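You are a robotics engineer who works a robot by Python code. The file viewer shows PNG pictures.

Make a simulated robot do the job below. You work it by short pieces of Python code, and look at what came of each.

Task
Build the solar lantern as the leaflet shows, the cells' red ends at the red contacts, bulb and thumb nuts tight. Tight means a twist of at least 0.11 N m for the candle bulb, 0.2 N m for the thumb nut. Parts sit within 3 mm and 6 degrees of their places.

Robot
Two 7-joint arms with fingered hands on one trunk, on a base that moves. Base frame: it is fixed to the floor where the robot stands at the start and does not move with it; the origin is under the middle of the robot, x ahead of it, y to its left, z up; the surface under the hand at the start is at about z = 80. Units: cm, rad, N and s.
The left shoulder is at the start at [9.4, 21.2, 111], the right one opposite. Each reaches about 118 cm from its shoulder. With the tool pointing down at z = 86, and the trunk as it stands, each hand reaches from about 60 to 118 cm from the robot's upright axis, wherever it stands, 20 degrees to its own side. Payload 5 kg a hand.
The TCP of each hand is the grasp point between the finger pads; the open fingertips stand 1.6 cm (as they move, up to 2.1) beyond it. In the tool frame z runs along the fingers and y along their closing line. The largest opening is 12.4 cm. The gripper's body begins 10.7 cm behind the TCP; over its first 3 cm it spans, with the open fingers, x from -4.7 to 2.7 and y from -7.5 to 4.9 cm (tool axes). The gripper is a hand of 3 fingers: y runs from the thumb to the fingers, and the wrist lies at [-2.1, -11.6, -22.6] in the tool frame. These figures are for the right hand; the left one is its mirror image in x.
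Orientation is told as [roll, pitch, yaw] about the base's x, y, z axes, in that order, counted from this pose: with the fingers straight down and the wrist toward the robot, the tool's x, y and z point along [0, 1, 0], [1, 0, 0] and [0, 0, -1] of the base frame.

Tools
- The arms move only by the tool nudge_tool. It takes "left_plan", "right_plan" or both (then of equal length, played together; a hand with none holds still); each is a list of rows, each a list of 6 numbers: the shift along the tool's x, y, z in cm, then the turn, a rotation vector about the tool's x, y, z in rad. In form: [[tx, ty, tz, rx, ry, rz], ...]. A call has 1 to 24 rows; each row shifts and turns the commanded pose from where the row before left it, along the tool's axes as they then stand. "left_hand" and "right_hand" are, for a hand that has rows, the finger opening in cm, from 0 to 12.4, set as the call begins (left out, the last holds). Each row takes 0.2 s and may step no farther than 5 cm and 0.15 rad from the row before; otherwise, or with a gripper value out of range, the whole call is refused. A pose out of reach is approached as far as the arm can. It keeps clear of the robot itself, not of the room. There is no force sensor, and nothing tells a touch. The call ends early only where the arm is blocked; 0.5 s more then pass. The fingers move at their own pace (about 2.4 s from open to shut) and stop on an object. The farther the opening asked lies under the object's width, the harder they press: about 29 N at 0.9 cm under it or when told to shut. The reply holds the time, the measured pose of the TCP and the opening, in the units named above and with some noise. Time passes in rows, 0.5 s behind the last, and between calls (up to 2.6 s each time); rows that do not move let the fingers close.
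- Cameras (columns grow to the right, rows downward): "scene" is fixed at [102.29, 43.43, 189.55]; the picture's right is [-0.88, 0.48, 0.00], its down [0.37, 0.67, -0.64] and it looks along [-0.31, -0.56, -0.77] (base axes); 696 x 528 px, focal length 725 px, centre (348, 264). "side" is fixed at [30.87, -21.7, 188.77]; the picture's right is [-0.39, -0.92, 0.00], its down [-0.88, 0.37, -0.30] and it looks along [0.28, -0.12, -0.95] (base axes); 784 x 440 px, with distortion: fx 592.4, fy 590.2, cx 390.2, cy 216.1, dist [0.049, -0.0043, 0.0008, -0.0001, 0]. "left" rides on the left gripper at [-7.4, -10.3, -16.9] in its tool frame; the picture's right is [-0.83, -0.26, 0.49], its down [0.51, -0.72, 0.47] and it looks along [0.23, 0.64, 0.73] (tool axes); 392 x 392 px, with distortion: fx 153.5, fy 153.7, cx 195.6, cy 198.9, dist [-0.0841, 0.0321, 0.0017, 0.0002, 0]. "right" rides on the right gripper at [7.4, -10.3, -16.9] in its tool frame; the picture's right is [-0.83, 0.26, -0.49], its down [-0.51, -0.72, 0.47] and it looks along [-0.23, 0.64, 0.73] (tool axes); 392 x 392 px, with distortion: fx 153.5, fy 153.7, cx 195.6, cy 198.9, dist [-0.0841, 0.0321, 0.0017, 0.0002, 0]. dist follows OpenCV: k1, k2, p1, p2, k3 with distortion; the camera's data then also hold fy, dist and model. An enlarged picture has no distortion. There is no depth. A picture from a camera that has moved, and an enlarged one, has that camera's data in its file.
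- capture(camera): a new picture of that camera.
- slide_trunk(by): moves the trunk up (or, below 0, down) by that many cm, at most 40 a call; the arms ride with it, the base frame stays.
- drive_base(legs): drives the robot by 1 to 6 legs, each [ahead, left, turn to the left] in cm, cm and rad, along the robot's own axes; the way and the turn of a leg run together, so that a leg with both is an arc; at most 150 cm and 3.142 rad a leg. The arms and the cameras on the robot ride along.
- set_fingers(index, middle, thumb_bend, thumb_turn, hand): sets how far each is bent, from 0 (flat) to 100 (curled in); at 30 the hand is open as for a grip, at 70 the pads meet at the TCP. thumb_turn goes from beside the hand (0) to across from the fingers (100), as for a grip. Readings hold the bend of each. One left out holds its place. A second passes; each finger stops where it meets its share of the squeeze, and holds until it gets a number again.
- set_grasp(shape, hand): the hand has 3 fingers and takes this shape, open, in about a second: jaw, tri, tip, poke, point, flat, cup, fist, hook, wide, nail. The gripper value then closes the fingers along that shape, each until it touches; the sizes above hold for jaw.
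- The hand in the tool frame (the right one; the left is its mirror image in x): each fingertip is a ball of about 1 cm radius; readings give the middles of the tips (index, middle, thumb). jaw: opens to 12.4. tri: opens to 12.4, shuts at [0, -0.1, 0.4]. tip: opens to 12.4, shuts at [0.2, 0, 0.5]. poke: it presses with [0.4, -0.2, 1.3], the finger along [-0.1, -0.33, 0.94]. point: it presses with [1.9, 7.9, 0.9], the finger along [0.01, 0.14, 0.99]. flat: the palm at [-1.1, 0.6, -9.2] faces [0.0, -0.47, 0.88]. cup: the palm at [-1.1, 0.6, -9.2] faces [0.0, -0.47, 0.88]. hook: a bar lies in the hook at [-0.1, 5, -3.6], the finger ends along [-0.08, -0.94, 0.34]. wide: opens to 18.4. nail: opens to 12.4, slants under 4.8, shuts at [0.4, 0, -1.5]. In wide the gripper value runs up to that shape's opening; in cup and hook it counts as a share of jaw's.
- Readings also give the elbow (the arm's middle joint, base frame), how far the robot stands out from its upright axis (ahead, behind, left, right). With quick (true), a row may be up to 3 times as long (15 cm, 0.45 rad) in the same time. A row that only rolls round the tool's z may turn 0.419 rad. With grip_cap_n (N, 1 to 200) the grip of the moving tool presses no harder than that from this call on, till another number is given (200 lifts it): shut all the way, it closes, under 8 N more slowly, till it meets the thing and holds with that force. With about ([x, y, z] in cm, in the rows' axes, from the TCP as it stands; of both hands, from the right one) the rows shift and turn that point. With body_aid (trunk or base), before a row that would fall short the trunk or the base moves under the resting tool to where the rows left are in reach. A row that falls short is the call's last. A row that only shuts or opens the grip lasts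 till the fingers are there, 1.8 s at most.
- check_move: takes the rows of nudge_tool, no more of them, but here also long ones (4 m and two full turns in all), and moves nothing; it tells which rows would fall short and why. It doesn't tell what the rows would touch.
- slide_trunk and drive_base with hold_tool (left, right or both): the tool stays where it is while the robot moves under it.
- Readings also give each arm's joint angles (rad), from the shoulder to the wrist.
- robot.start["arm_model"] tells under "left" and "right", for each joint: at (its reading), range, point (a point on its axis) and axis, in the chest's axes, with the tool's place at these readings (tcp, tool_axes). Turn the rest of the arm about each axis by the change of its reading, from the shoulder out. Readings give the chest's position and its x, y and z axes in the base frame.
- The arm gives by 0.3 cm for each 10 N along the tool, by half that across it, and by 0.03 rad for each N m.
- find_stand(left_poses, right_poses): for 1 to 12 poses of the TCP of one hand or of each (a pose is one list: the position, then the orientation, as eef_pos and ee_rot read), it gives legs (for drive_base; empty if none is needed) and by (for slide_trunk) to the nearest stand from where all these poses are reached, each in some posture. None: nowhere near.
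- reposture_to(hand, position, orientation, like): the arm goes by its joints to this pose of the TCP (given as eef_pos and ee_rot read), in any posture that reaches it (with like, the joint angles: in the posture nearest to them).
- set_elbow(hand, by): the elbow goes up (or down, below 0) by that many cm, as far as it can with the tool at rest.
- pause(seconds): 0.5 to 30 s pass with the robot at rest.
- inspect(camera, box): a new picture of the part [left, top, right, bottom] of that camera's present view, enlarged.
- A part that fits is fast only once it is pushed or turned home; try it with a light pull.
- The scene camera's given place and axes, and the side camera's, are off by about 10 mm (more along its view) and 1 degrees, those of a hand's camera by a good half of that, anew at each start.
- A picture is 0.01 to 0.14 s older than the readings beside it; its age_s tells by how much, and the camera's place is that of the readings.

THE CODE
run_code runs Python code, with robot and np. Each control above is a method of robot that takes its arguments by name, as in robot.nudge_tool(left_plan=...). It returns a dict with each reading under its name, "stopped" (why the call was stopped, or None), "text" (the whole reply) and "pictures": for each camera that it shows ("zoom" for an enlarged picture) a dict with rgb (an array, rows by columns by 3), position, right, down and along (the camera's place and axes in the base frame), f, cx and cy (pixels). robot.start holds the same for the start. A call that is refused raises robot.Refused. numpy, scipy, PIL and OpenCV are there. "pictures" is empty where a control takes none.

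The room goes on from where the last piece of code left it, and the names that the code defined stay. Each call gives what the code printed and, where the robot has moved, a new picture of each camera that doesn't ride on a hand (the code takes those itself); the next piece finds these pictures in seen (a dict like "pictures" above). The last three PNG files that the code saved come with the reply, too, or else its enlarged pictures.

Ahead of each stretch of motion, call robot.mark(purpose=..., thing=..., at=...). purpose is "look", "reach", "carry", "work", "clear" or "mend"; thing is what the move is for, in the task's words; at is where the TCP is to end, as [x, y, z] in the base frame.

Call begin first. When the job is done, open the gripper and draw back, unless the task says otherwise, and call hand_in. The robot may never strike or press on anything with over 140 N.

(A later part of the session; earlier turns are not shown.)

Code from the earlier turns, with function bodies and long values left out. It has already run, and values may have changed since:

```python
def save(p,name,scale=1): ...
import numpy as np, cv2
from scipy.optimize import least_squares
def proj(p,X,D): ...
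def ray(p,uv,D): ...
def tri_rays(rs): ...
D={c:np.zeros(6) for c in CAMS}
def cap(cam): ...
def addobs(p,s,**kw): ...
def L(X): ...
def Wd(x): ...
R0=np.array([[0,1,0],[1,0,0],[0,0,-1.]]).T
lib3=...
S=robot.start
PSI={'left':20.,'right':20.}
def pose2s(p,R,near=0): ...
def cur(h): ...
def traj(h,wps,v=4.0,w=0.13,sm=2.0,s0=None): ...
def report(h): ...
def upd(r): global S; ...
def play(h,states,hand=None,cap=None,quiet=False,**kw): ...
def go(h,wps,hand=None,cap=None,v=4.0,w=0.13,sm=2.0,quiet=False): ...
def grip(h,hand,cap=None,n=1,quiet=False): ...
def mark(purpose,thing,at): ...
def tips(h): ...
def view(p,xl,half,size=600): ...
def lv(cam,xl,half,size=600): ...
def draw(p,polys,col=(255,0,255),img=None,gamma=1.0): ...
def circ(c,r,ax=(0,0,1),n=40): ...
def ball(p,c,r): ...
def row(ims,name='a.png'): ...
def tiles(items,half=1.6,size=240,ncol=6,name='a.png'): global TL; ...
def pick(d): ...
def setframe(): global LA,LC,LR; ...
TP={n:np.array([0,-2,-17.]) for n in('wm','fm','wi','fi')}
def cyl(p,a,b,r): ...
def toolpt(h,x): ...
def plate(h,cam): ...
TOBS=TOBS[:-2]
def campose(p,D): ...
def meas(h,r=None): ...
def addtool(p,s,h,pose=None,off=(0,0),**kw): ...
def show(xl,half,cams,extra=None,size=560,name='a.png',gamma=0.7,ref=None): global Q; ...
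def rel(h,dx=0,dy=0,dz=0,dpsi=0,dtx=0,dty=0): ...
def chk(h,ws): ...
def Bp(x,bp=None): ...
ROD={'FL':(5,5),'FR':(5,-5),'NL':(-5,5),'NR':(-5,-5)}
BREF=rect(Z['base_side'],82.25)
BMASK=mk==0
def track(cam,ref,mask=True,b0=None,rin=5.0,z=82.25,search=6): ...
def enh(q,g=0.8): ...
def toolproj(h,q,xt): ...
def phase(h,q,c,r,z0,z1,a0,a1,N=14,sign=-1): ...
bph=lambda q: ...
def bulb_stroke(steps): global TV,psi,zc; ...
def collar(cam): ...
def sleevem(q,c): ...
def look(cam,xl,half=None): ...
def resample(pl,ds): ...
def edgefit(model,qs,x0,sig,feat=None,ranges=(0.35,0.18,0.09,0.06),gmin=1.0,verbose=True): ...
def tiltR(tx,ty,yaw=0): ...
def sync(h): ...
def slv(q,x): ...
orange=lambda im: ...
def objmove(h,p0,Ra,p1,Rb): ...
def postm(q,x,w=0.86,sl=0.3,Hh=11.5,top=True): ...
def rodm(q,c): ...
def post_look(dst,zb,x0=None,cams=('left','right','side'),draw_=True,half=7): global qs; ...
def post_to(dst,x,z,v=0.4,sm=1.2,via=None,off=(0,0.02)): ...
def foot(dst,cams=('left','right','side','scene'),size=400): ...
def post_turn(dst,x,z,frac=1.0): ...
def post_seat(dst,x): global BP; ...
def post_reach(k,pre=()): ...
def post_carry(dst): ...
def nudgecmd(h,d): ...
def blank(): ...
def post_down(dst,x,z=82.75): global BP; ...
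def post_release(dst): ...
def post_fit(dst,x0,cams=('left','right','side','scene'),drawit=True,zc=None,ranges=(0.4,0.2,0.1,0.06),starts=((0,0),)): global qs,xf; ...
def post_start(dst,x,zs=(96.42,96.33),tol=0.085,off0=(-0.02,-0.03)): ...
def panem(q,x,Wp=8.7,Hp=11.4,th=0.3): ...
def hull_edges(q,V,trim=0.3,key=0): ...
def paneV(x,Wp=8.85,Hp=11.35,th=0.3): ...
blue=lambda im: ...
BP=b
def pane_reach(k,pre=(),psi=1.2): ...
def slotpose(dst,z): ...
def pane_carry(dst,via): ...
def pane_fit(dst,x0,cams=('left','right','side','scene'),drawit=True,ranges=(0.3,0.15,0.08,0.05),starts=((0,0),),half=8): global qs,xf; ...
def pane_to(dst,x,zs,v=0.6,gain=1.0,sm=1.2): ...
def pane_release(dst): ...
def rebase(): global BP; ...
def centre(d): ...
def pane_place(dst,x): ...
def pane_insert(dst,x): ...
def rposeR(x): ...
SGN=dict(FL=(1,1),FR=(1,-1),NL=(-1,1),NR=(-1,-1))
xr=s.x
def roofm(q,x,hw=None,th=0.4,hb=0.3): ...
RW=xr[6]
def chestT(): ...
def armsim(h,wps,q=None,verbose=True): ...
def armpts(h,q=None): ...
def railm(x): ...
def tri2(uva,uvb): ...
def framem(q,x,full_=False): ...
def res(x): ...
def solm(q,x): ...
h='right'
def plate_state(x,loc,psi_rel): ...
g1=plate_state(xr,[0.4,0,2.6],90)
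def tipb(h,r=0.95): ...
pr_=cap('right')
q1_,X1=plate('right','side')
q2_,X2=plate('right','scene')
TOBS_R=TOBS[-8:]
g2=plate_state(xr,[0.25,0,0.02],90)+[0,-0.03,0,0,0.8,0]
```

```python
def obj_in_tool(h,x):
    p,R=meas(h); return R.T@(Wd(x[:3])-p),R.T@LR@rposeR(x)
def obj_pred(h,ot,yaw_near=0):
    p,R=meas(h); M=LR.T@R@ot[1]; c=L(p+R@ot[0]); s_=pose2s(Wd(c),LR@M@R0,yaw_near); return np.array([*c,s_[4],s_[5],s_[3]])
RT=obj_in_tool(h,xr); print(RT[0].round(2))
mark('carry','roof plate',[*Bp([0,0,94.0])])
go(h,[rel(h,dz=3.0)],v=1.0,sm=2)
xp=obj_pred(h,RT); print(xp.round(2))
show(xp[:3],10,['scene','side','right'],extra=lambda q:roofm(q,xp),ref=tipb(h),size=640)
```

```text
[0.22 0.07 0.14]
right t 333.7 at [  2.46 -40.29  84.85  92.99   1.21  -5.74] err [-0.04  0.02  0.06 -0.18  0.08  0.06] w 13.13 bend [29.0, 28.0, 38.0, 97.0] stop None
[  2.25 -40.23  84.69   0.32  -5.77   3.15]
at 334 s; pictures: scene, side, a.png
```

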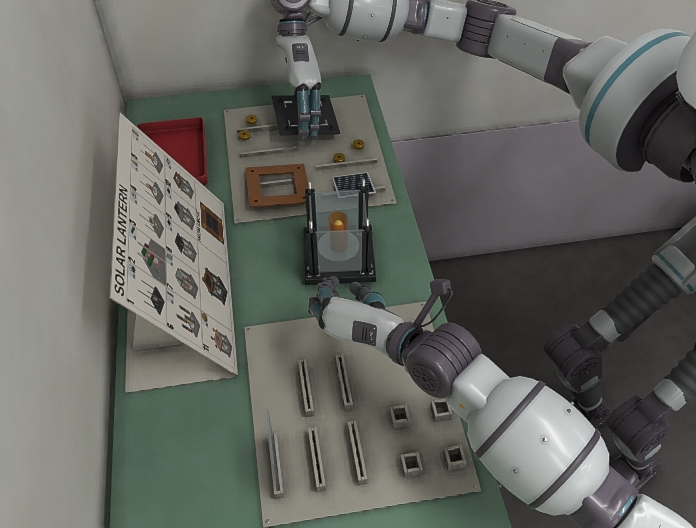

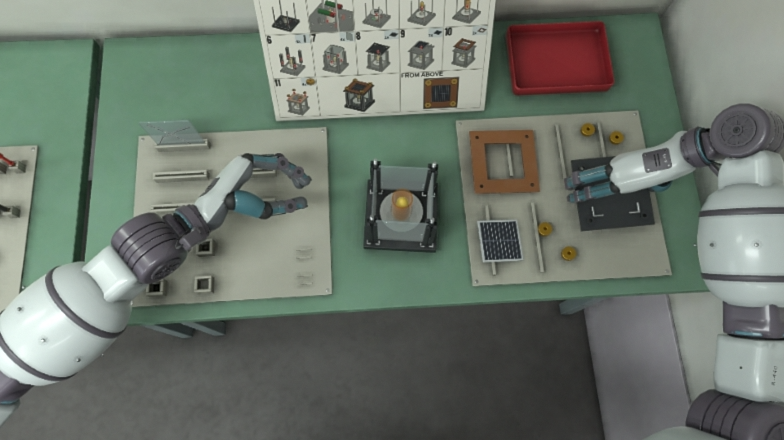

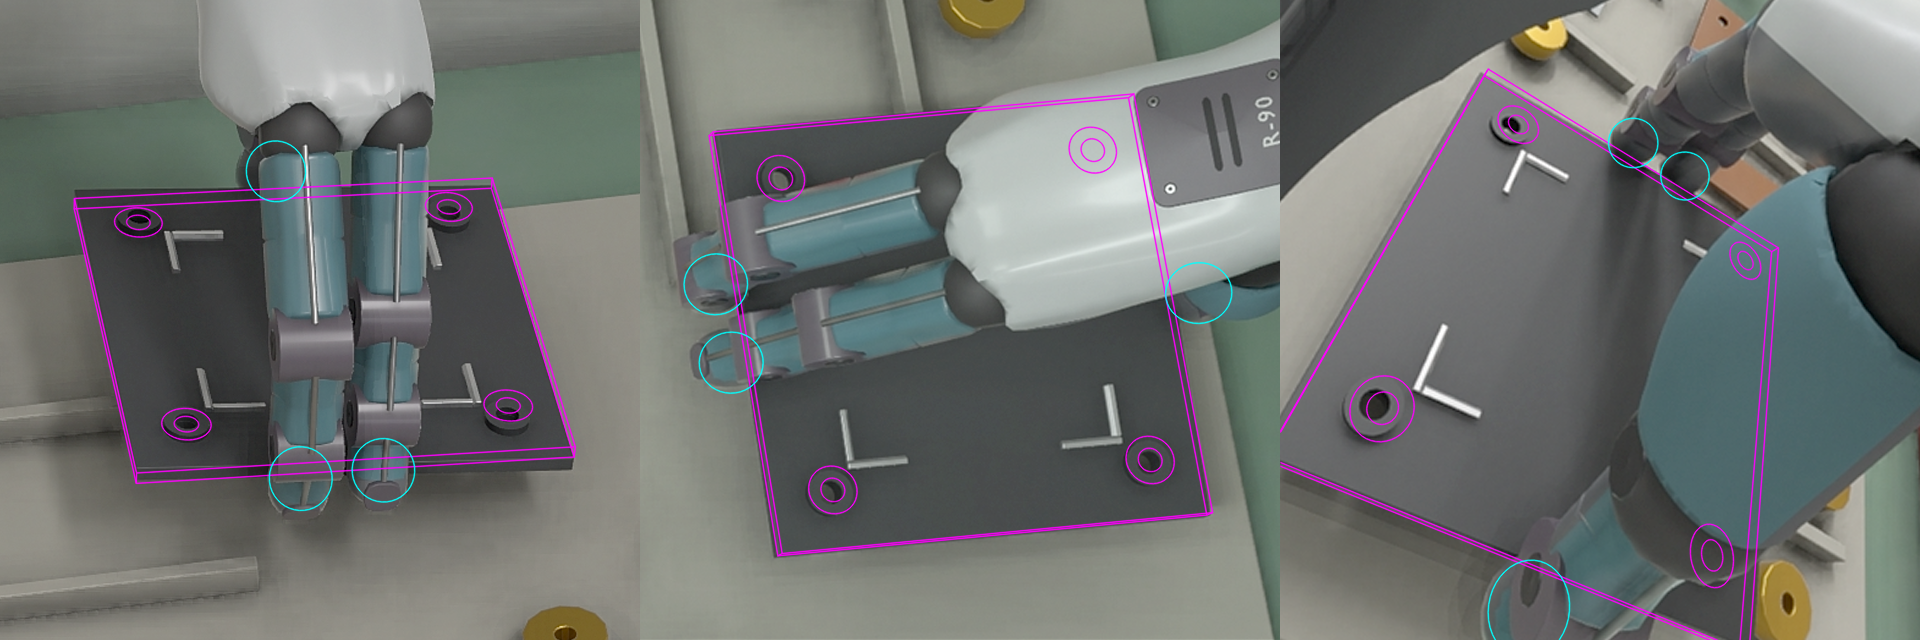

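```python
def plateV(x,hw,th):
    R=rposeR(x); return np.array([np.array(x[:3])+R@np.array([sx*hw,sy*hw,z]) for sx in(1,-1) for sy in(1,-1) for z in(0,-th)])
def sil(q,x,hw,th):
    """outline of a square plate as seen from q: for each side the top or the bottom edge"""
    R=rposeR(x); c=np.array(x[:3]); cam=(L(campose(q,D)[0])-c)@R; out=[]
    for ax in(0,1):
        for sg in(1,-1):
            z=-th if cam[ax]*sg>hw else 0.0
            if cam[2]<0: z=-th-z
            e=np.zeros((2,3)); e[:,ax]=sg*hw; e[:,1-ax]=[-hw+.3,hw-.3]; e[:,2]=z; out.append(c+e@R.T)
    return out
def roofe(q,x):
    R=rposeR(x); c=np.array(x[:3]); out=sil(q,x,RW,0.4)
    for k,sg in SGN.items(): out.append(circ(c+R@np.array([5*sg[0],5*sg[1],0.3]),0.37,R[:,2]))
    return out
gam=lambda a:255*(a/255.)**0.6
qs=[lv('scene',xp[:3],10,800),lv('side',xp[:3],10,800)]
x1=edgefit(roofe,qs,xp,[.3,.3,.3,3,3,2],feat=gam)
row([draw(q,roofe(q,x1),gamma=0.6) for q in qs]); print(obj_in_tool(h,x1)[0].round(2))
tr=track('side',BREF,BMASK); print(tr,BP)
```

```text
fit [  2.25 -40.31  84.55  -0.55  -8.37   2.99] inl 335 / 480
[ 0.24 -0.01  0.28]
(array([ 0.319, -0.756, -5.456]), np.float64(0.3)) [ 0.319 -0.756 -5.414]
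at 334 s; pictures: a.png
```

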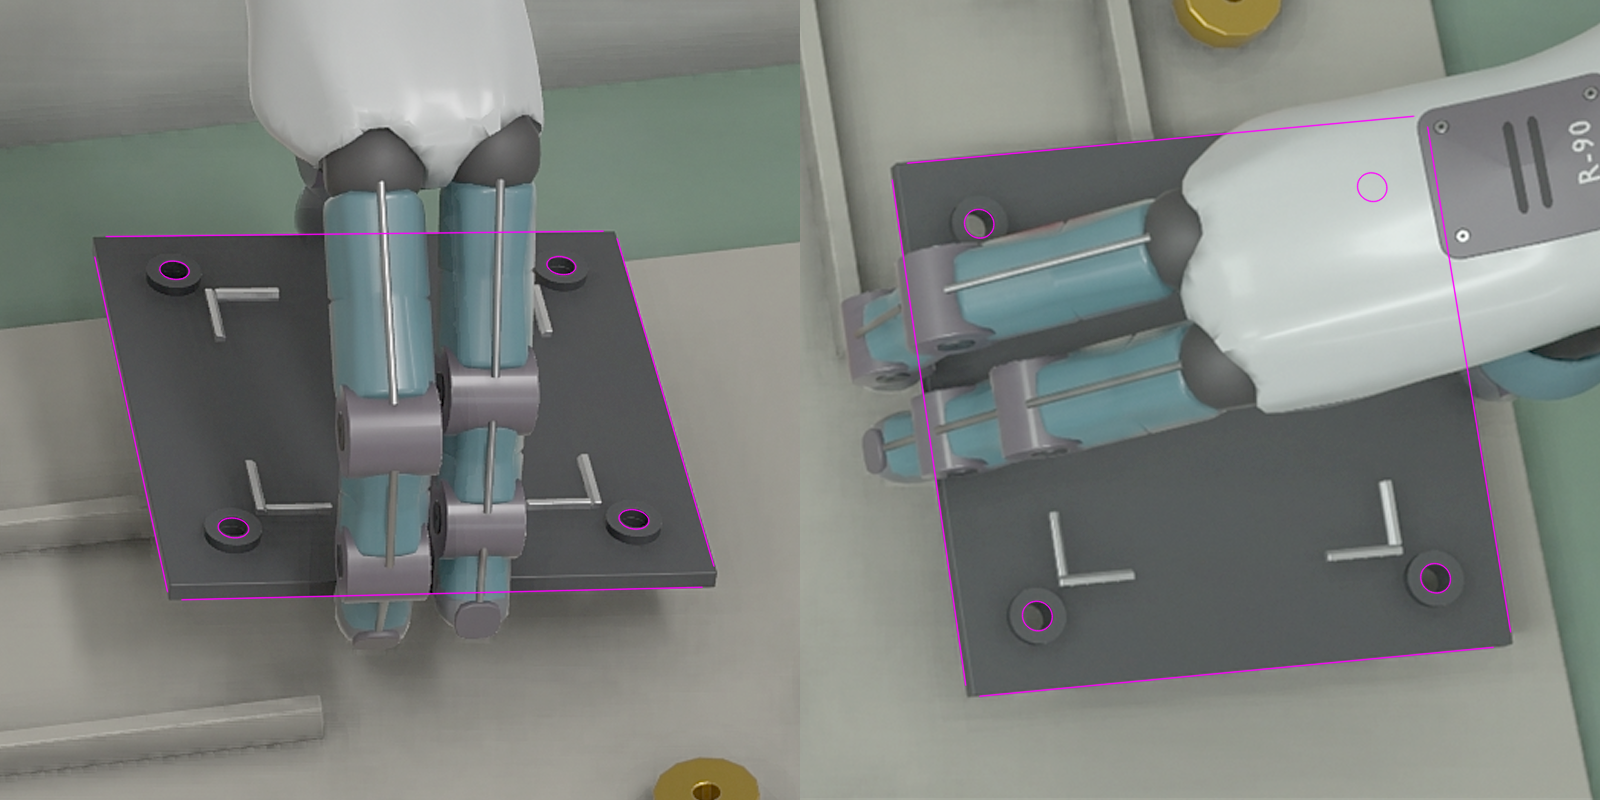

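```python
upd(robot.pause(seconds=1.0)); report(h); print(S['right_fingertips'])
qs=[lv('scene',xp[:3],10,800),lv('side',xp[:3],10,800)]
x2=edgefit(roofe,qs,x1,[.3,.3,.3,3,3,2],feat=gam); blank()
```

```text
right t 334.7 at [  2.45 -40.31  84.84  92.98   1.21  -5.73] err [-0.05  0.    0.05 -0.19  0.07  0.07] w 13.13 bend [29.0, 28.0, 38.0, 97.0] stop None
[[0.92, 7.49, 0.19], [-1.63, 7.55, 0.28], [0.03, -7.54, -0.03]]
fit [  2.26 -40.32  84.56  -0.57  -8.44   3.04] inl 309 / 480
at 335 s; pictures: scene, side, a.png
```

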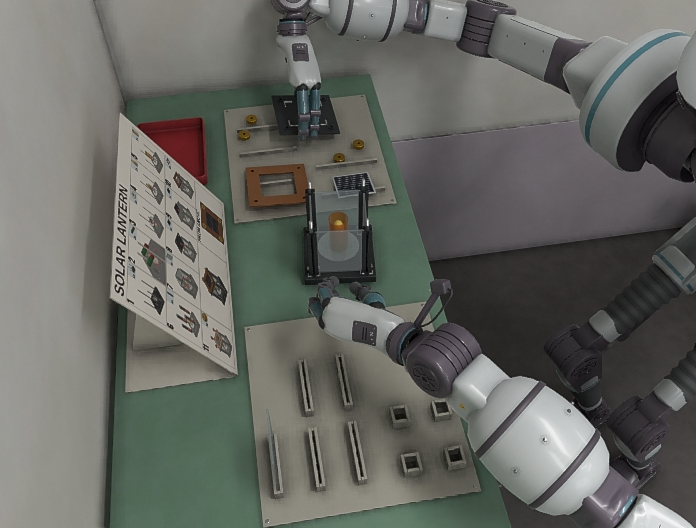

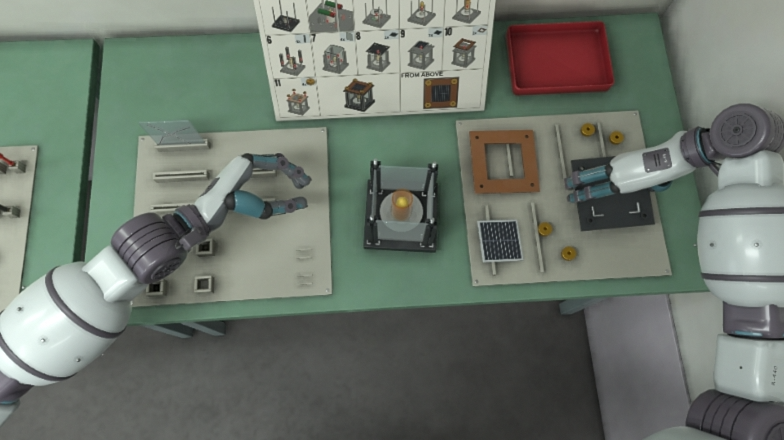

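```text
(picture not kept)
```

```python
RT=obj_in_tool(h,x2)
def to_pose(h,x,xt): return objmove(h,np.array(x[:3]),rposeR(x),np.array(xt[:3]),rposeR(xt))
xt=np.array([BP[0],BP[1],97.35,0,0,BP[2]])
w1=to_pose(h,x2,[2,-37,89,0,-5,2]); w2=to_pose(h,x2,[1,-20,99.3,0,0,-3]); w3=to_pose(h,x2,[BP[0],BP[1]-2,99.0,0,0,BP[2]]); w4=to_pose(h,x2,xt)
print(np.round([w1,w2,w3,w4],2)); chk(h,[w1,w2,w3,w4])
go(h,[w1,w2,w3,w4],v=[2.5,3.0,3.0,1.2],sm=3)
def rodsm(q,z0=94.0): return [c for k,r_ in ROD.items() for c in cyl(q,Bp([*r_,z0]),Bp([*r_,96.15]),0.285)]
xp=obj_pred(h,RT); print(xp.round(2))
qs=[lv('scene',xp[:3],10,800),lv('side',xp[:3],10,800)]
x1=edgefit(roofe,qs,xp,[.3,.3,.3,3,3,2],feat=gam)
row([draw(q,rodsm(q),(0,255,255),draw(q,roofe(q,x1),gamma=0.6)) for q in qs]); print(obj_in_tool(h,x1)[0].round(2))
q3=lv('left',xp[:3]-[0,0,1],10,900); row([draw(q3,rodsm(q3),(0,255,255),draw(q3,roofe(q3,x1),gamma=0.6))],'b.png')
```

```text
[[  2.25 -37.    89.21  92.1    1.75  -2.39]
 [  1.27 -20.02  99.49  87.02   1.97   2.44]
 [  0.59  -2.79  99.19  84.61   2.07   2.36]
 [  0.59  -0.79  97.54  84.61   2.07   2.36]]
every row is in reach
right t 339.1 at [ 0.69 -0.86 97.68 84.79  2.06  2.42] err [ 0.1  -0.07  0.14  0.18 -0.01  0.06] w 12.61 bend [33.0, 30.0, 38.0, 98.0] stop None
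[ 0.46 -0.84 97.43 -0.07 -0.01 -5.04]
fit [ 0.52 -0.98 97.12  1.48 -3.71 -2.09] inl 149 / 480
[ 0.13 -0.15  0.56]
at 339 s; pictures: scene, side, a.png, b.png
```

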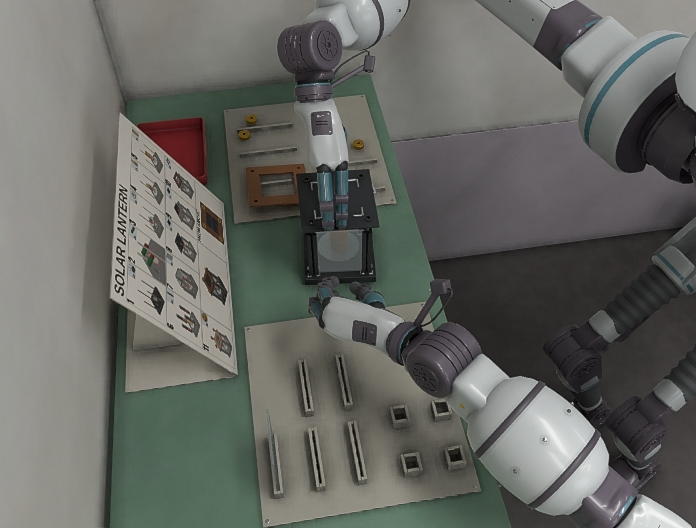

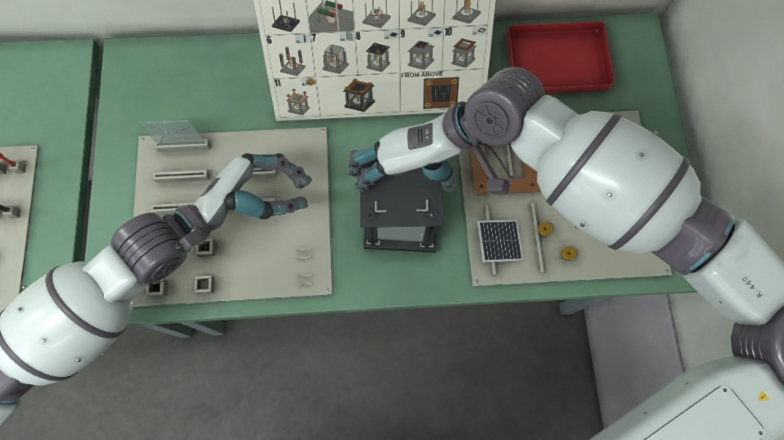

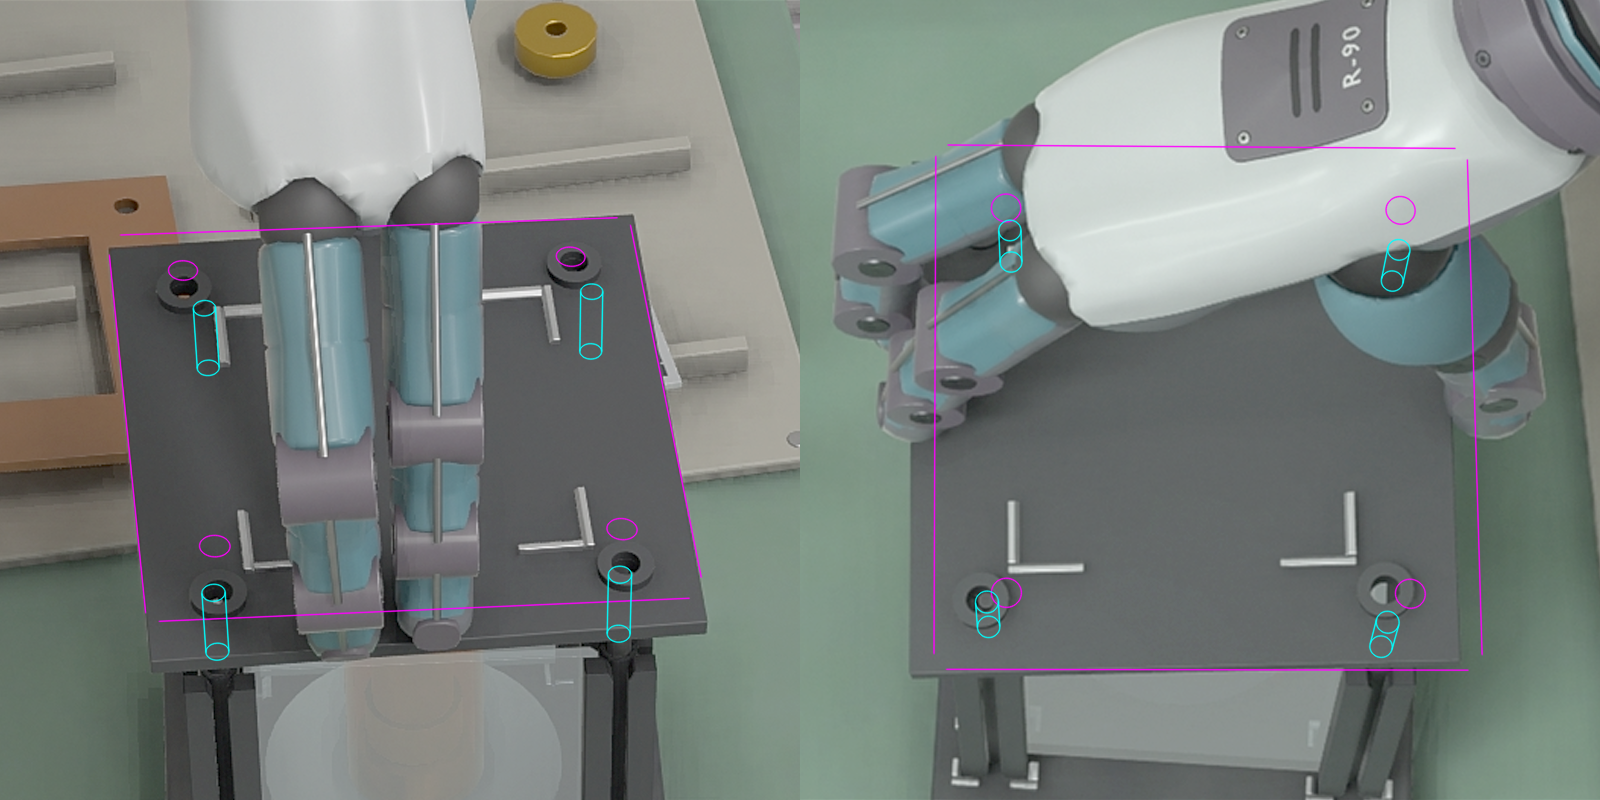

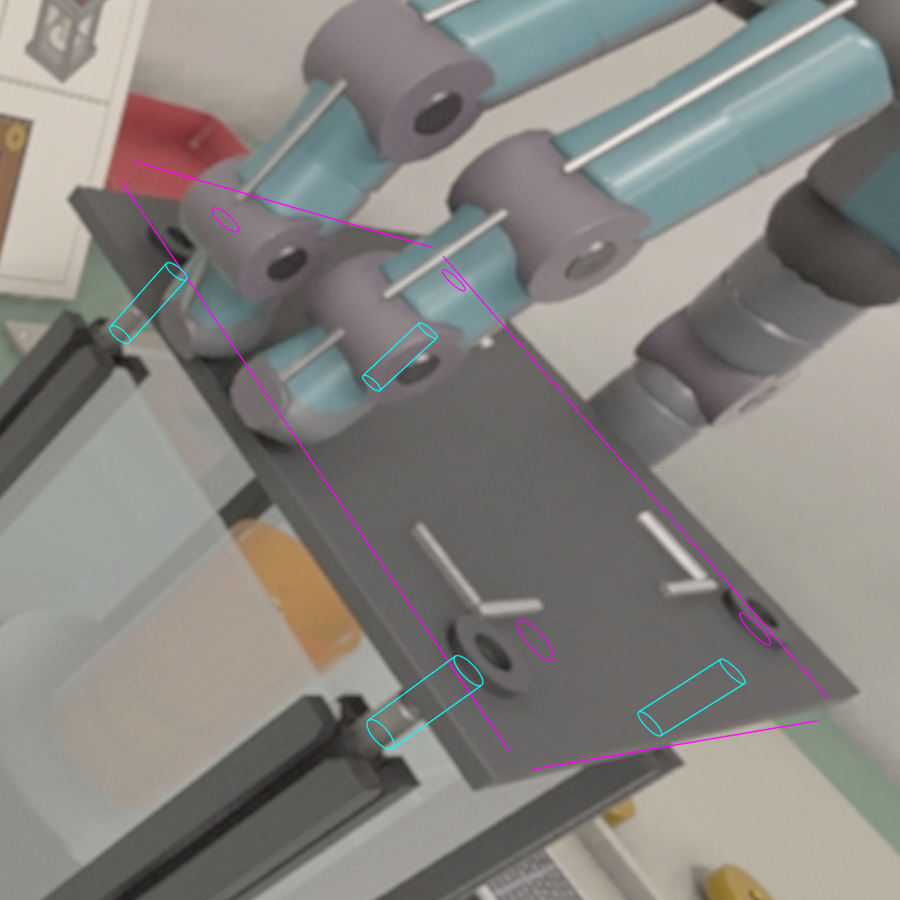

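```python
pts_sc=dict(FR=(108,248),NR=(633,214),NL=(706,620),FL=(151,650)); hs_sc=dict(FR=(184,285),NR=(574,262),NL=(626,562),FL=(217,590)); hs_sd=dict(NL=(981-800,599),NR=(1384-800,589))
def res(x):
    R=rposeR(x); out=[]
    for k,uv in pts_sc.items(): out+=list(proj(qs[0],Wd(x[:3]+R@np.array([SGN[k][0]*RW,SGN[k][1]*RW,0])),D)-uv)
    for q,hh in((qs[0],hs_sc),(qs[1],hs_sd)):
        for k,uv in hh.items(): out+=list(proj(q,Wd(x[:3]+R@np.array([SGN[k][0]*5,SGN[k][1]*5,0.3])),D)-uv)
    return np.array(out)
s=least_squares(res,xp); print(s.x.round(2),s.fun.round(0))
x1=edgefit(roofe,qs,s.x,[.3,.3,.3,3,3,2],feat=gam,ranges=(0.18,0.09,0.06))
def holes_vs_rods(x,dz=-0.4):
    R=rposeR(x)
    for k,sg in SGN.items():
        o=x[:3]+R@np.array([5*sg[0],5*sg[1],dz]); r_=Bp([*ROD[k],96.25]); print(k,'hole-rod',(o-r_).round(2))
holes_vs_rods(x1); print(track('side',BREF,BMASK),track('scene',BREF) if False else '')
print(S['right_fingertips']); R=rposeR(x1); print(((tips(h)-x1[:3])@R).round(2))
row([draw(q,rodsm(q),(0,255,255),draw(q,roofe(q,x1),gamma=0.6)) for q in qs])
q4=lv('right',x1[:3],10,900)
row([draw(q,rodsm(q),(0,255,255),draw(q,roofm(q,x1),gamma=0.6)) for q in(q3,q4)],'b.png')
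```

```text
[ 0.54 -0.33 96.96 -3.37 -2.08 -1.93] [ 1. -2. -0.  2.  0. -1. -0.  6.  0. -0. -0.  0. -1. -2.  1. -4. -1. -1.  1. -0.]
fit [ 0.53 -0.31 96.89 -4.33 -1.57 -1.85] inl 308 / 480
FL hole-rod [-0.07  0.74  0.02]
FR hole-rod [0.54 0.73 0.77]
NL hole-rod [-0.1   0.11 -0.28]
NR hole-rod [0.51 0.1  0.47]
(array([ 0.316, -0.739, -5.424]), np.float64(0.29)) 
[[0.78, 6.91, 0.47], [-1.5, 7.32, 0.35], [-0.27, -7.12, 0.12]]
[[-0.18  6.34  1.06]
 [ 2.12  6.62  1.04]
 [ 0.03 -7.68 -0.15]]
at 339 s; pictures: a.png, b.png
```

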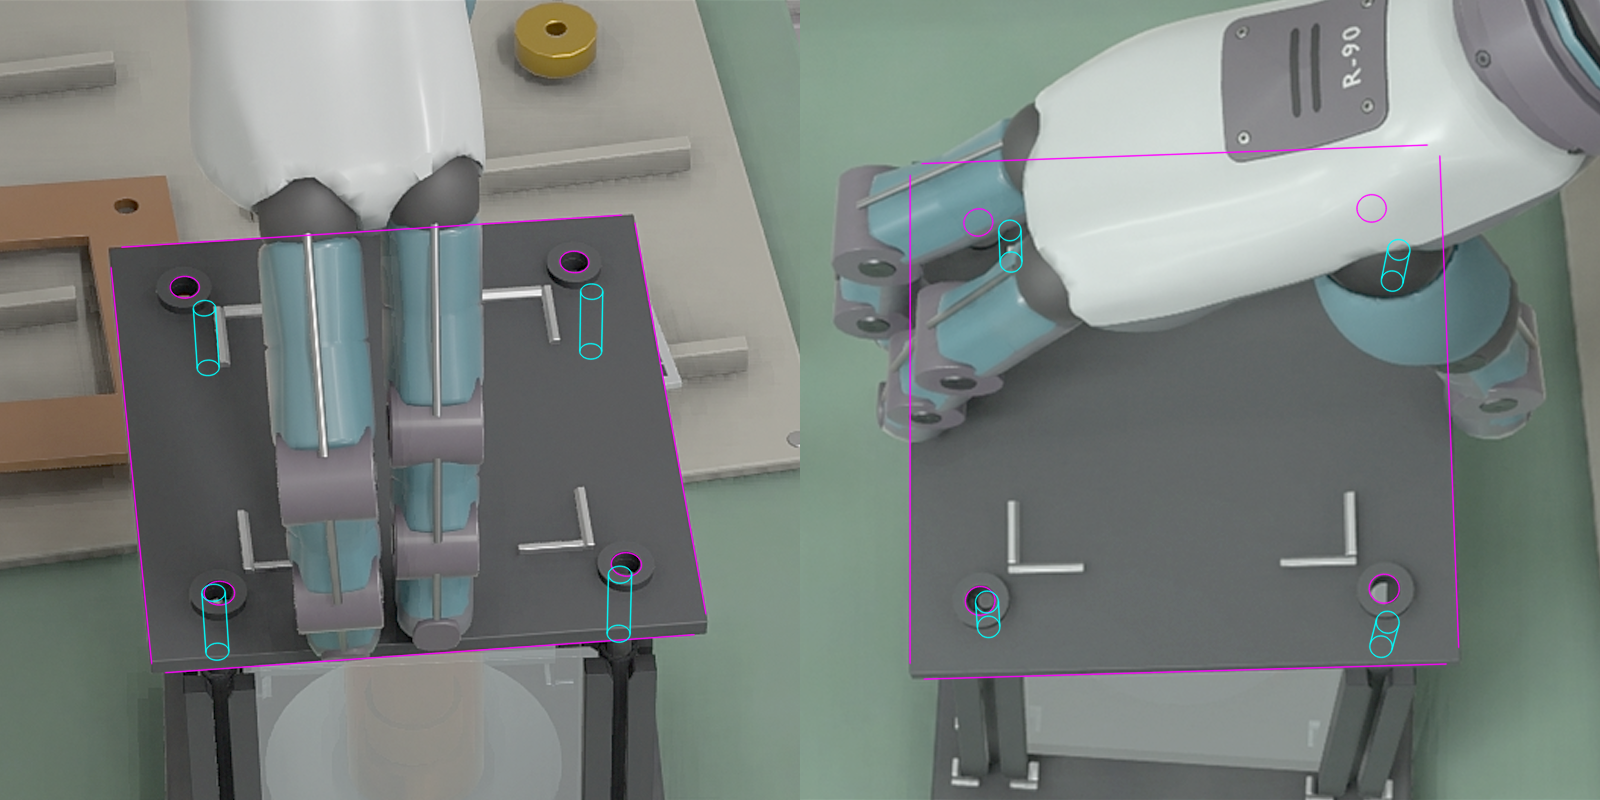

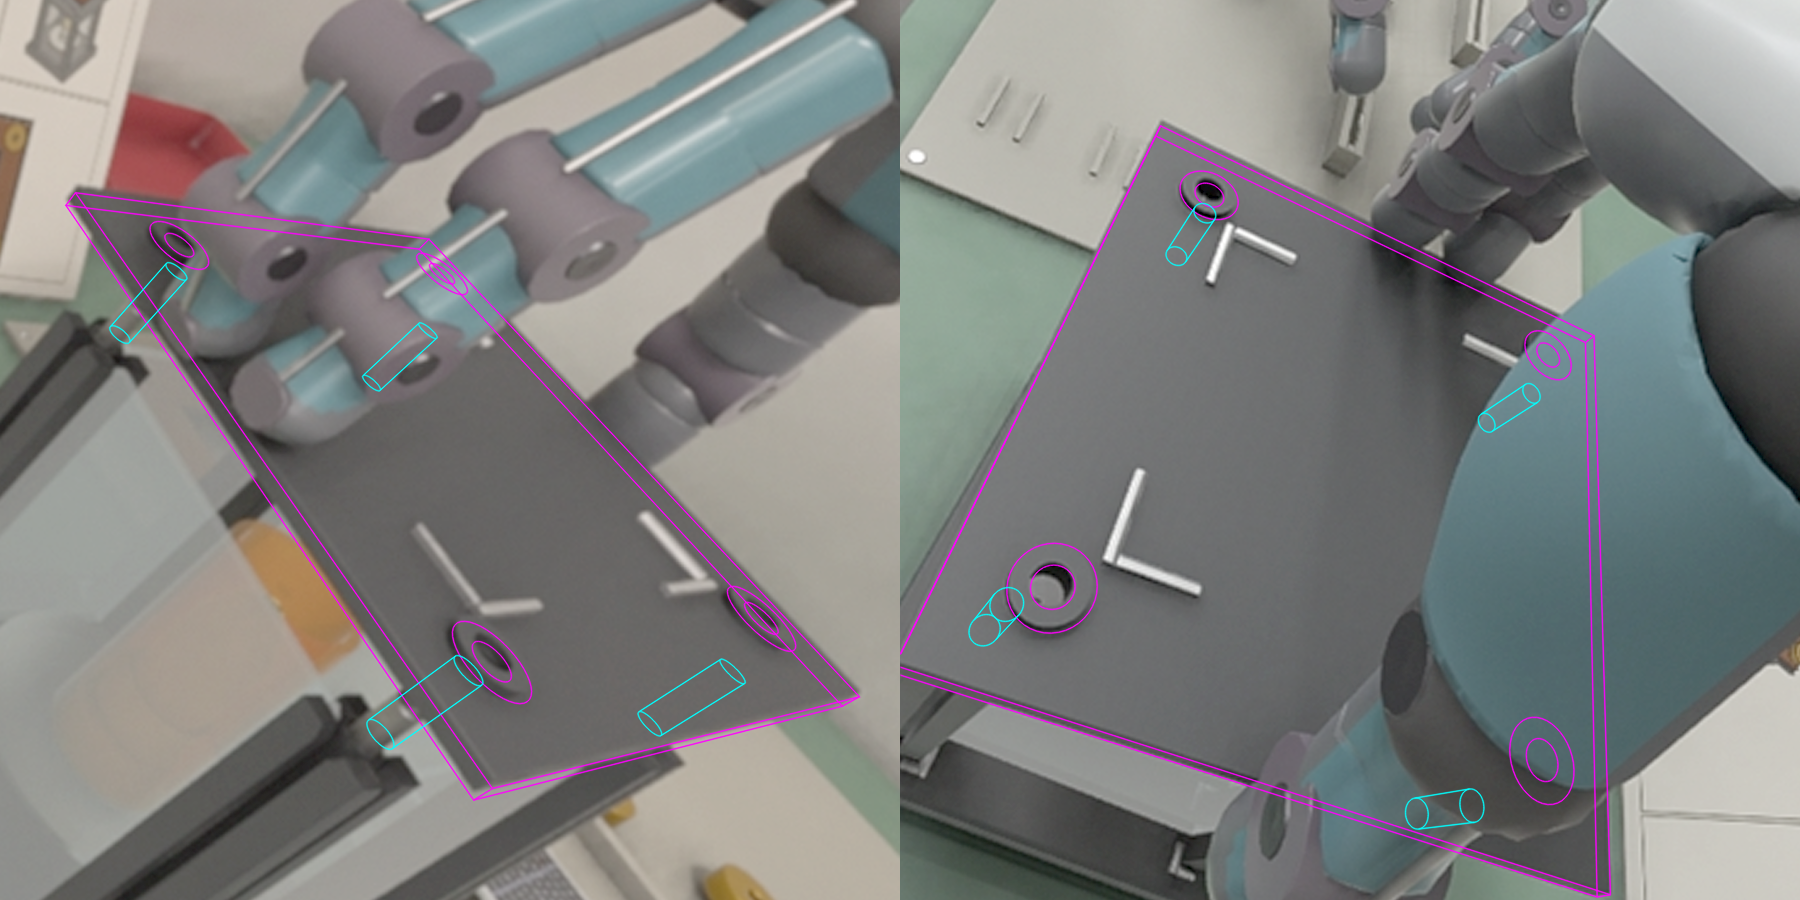

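```python
def pose_NL(off,tx,ty,yaw):
    R=tiltR(tx,ty,yaw); return np.array([*(Bp([-5,5,96.25])+off-R@np.array([-5,5,-0.4])),tx,ty,yaw])
xa=pose_NL([-0.08,0.09,-0.24],-1.2,-1.4,-3.4); xb=pose_NL([-0.02,0.03,-0.26],-0.5,-1.2,-5.4)
holes_vs_rods(xa); holes_vs_rods(xb)
wa,wb=to_pose(h,x1,xa),to_pose(h,x1,xb); print(np.round([cur(h),wa,wb],2))
mark('mend','roof plate',wb)
go(h,[wa,wb],v=0.2,w=0.015,sm=1.5)
def roof_look(x0,ranges=(0.35,0.18,0.09,0.06)):
    global qs
    qs=[lv('scene',x0[:3],10,800),lv('side',x0[:3],10,800)]
    x=edgefit(roofe,qs,x0,[.3,.3,.5,4,4,2],feat=gam,ranges=ranges); holes_vs_rods(x); print(((tips(h)-x[:3])@rposeR(x)).round(2),track('side',BREF,BMASK))
    row([draw(q,rodsm(q),(0,255,255),draw(q,roofe(q,x),gamma=0.6)) for q in qs])
    row([draw(q,roofm(q,x),gamma=0.6) for q in(lv('left',x[:3]-[0,0,1],10,800),lv('right',x[:3],10,800))],'b.png'); return x
x2=roof_look(xb)
```

```text
FL hole-rod [-0.06  0.44  0.02]
FR hole-rod [0.29 0.42 0.21]
NL hole-rod [-0.08  0.09 -0.24]
NR hole-rod [ 0.27  0.07 -0.05]
FL hole-rod [-0.02  0.03 -0.04]
FR hole-rod [-0.02  0.03  0.02]
NL hole-rod [-0.02  0.03 -0.26]
NR hole-rod [-0.02  0.03 -0.19]
[[ 0.59 -0.79 97.54 84.61  2.07  2.36]
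 [ 0.46 -1.01 97.25 83.16  5.3   2.36]
 [ 0.32 -1.25 97.14 81.17  6.13  2.34]]
right t 341.1 at [ 0.4  -1.21 97.42 81.49  5.93  2.12] err [ 0.08  0.04  0.28  0.32 -0.19 -0.22] w 11.76 bend [33.0, 29.0, 33.0, 98.0] stop None
fit [ 0.41 -0.48 96.74 -1.43 -0.85 -3.55] inl 282 / 480
FL hole-rod [-0.06  0.44  0.06]
FR hole-rod [0.27 0.42 0.3 ]
NL hole-rod [-0.08  0.12 -0.11]
NR hole-rod [0.24 0.1  0.13]
[[-0.17  5.9   1.03]
 [ 2.07  6.45  0.92]
 [-0.46 -7.66 -0.45]] (array([ 0.309, -0.738, -5.52 ]), np.float64(0.3))
at 341 s; pictures: scene, side, a.png, b.png
```

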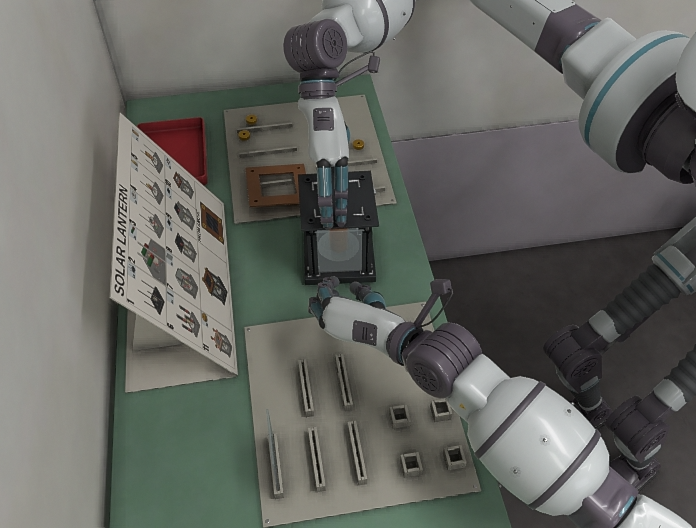

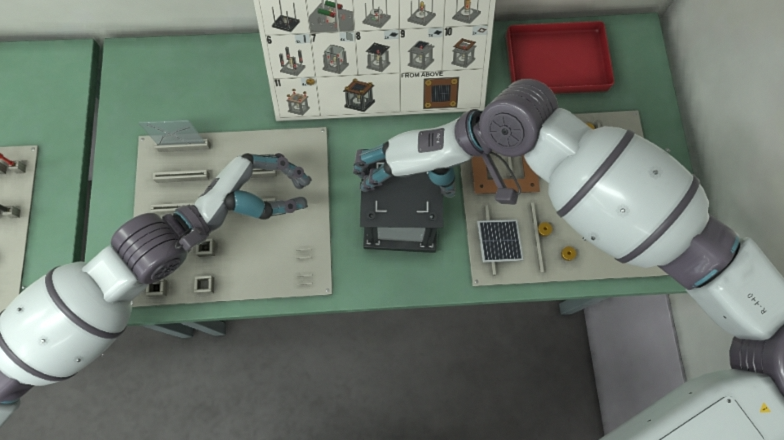

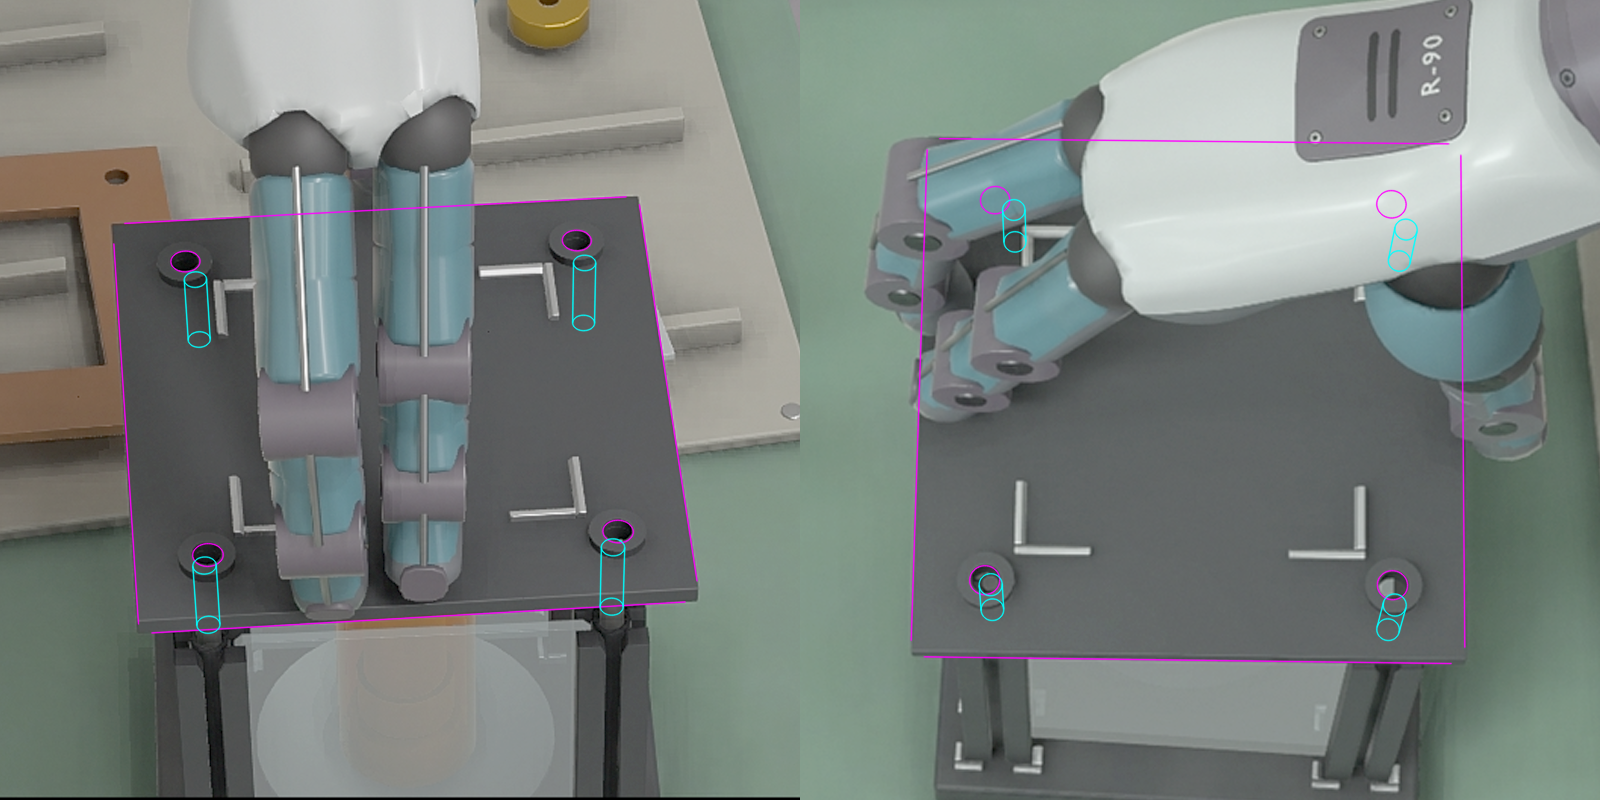

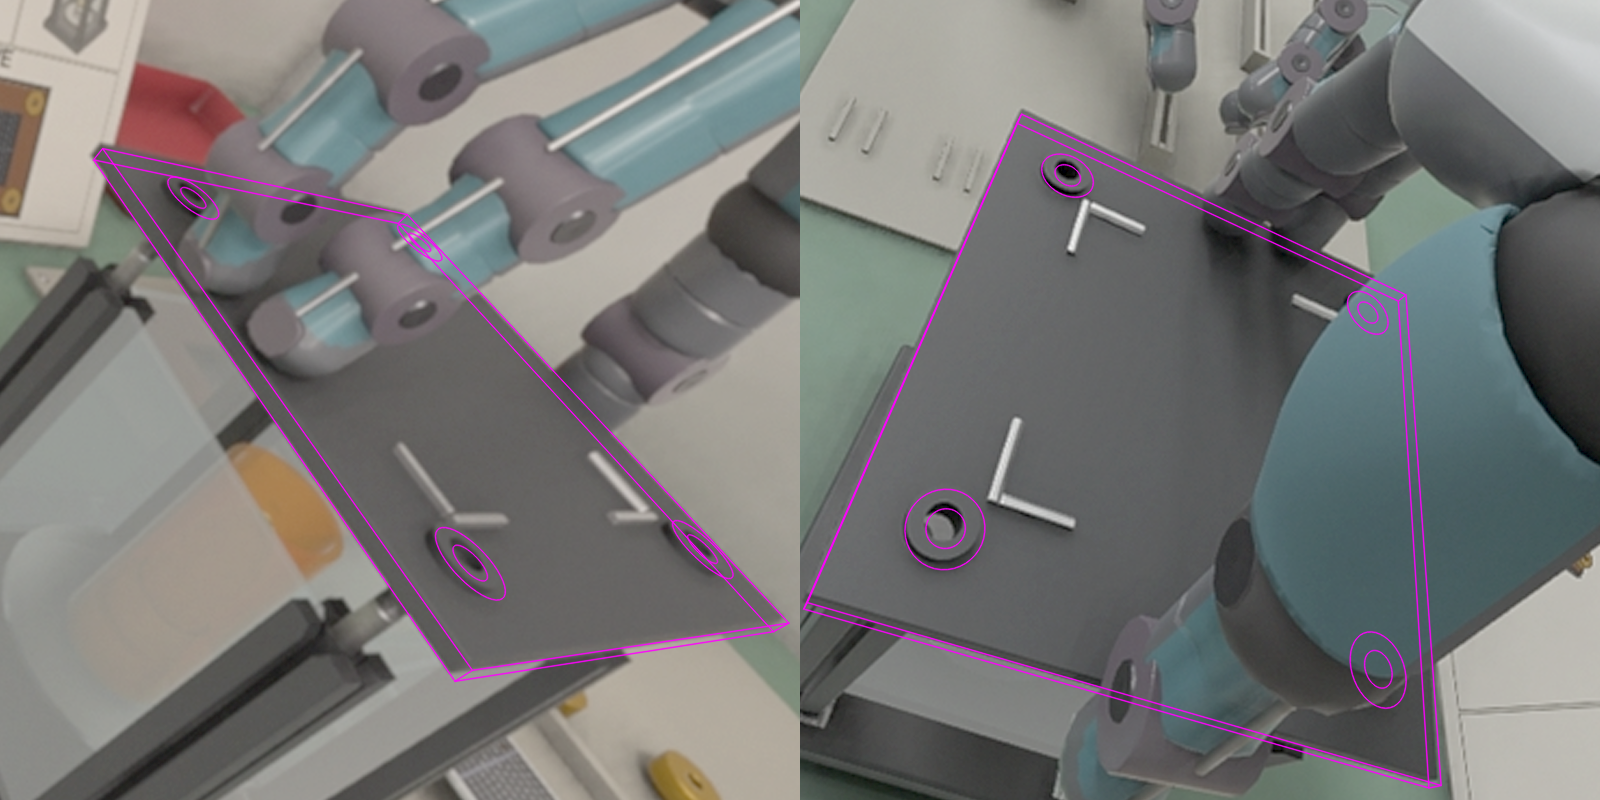

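```python
BP=np.array([0.312,-0.74,-5.49])
tgt=np.array([BP[0],BP[1],96.65,0,0,BP[2]])
g3=plate_state(tgt,[0.12,-0.06,-0.55],89.75)+[0,0,0,0,1.2,0]; print(g3.round(2))
mark('mend','roof plate',g3)
up=rel(h,dz=0.35)
play(h,[up],quiet=True)
st=[up,up,up]+list(traj(h,[g3],v=0.5,w=0.04,sm=1.5))
play(h,st,hand=15.0,cap=6)
x3=roof_look(x2)
```

```text
[ 0.43 -0.81 96.1  84.26  1.2   0.  ]
right t 344.9 at [ 0.44 -0.73 96.17 84.28  1.4   0.06] err [0.01 0.08 0.07 0.02 0.2  0.06] w 15.11 bend [25.0, 24.0, 0.0, 100.0] stop None
fit [ 0.42 -0.51 96.75 -2.   -1.34 -3.95] inl 280 / 480
FL hole-rod [-0.01  0.36  0.06]
FR hole-rod [0.26 0.34 0.39]
NL hole-rod [-0.03  0.09 -0.19]
NR hole-rod [0.24 0.07 0.14]
[[-0.52  8.15  0.26]
 [ 1.84  8.2   0.15]
 [-0.26 -8.68 -0.45]] (array([ 0.31 , -0.728, -5.446]), np.float64(0.32))
at 345 s; pictures: scene, side, a.png, b.png
```

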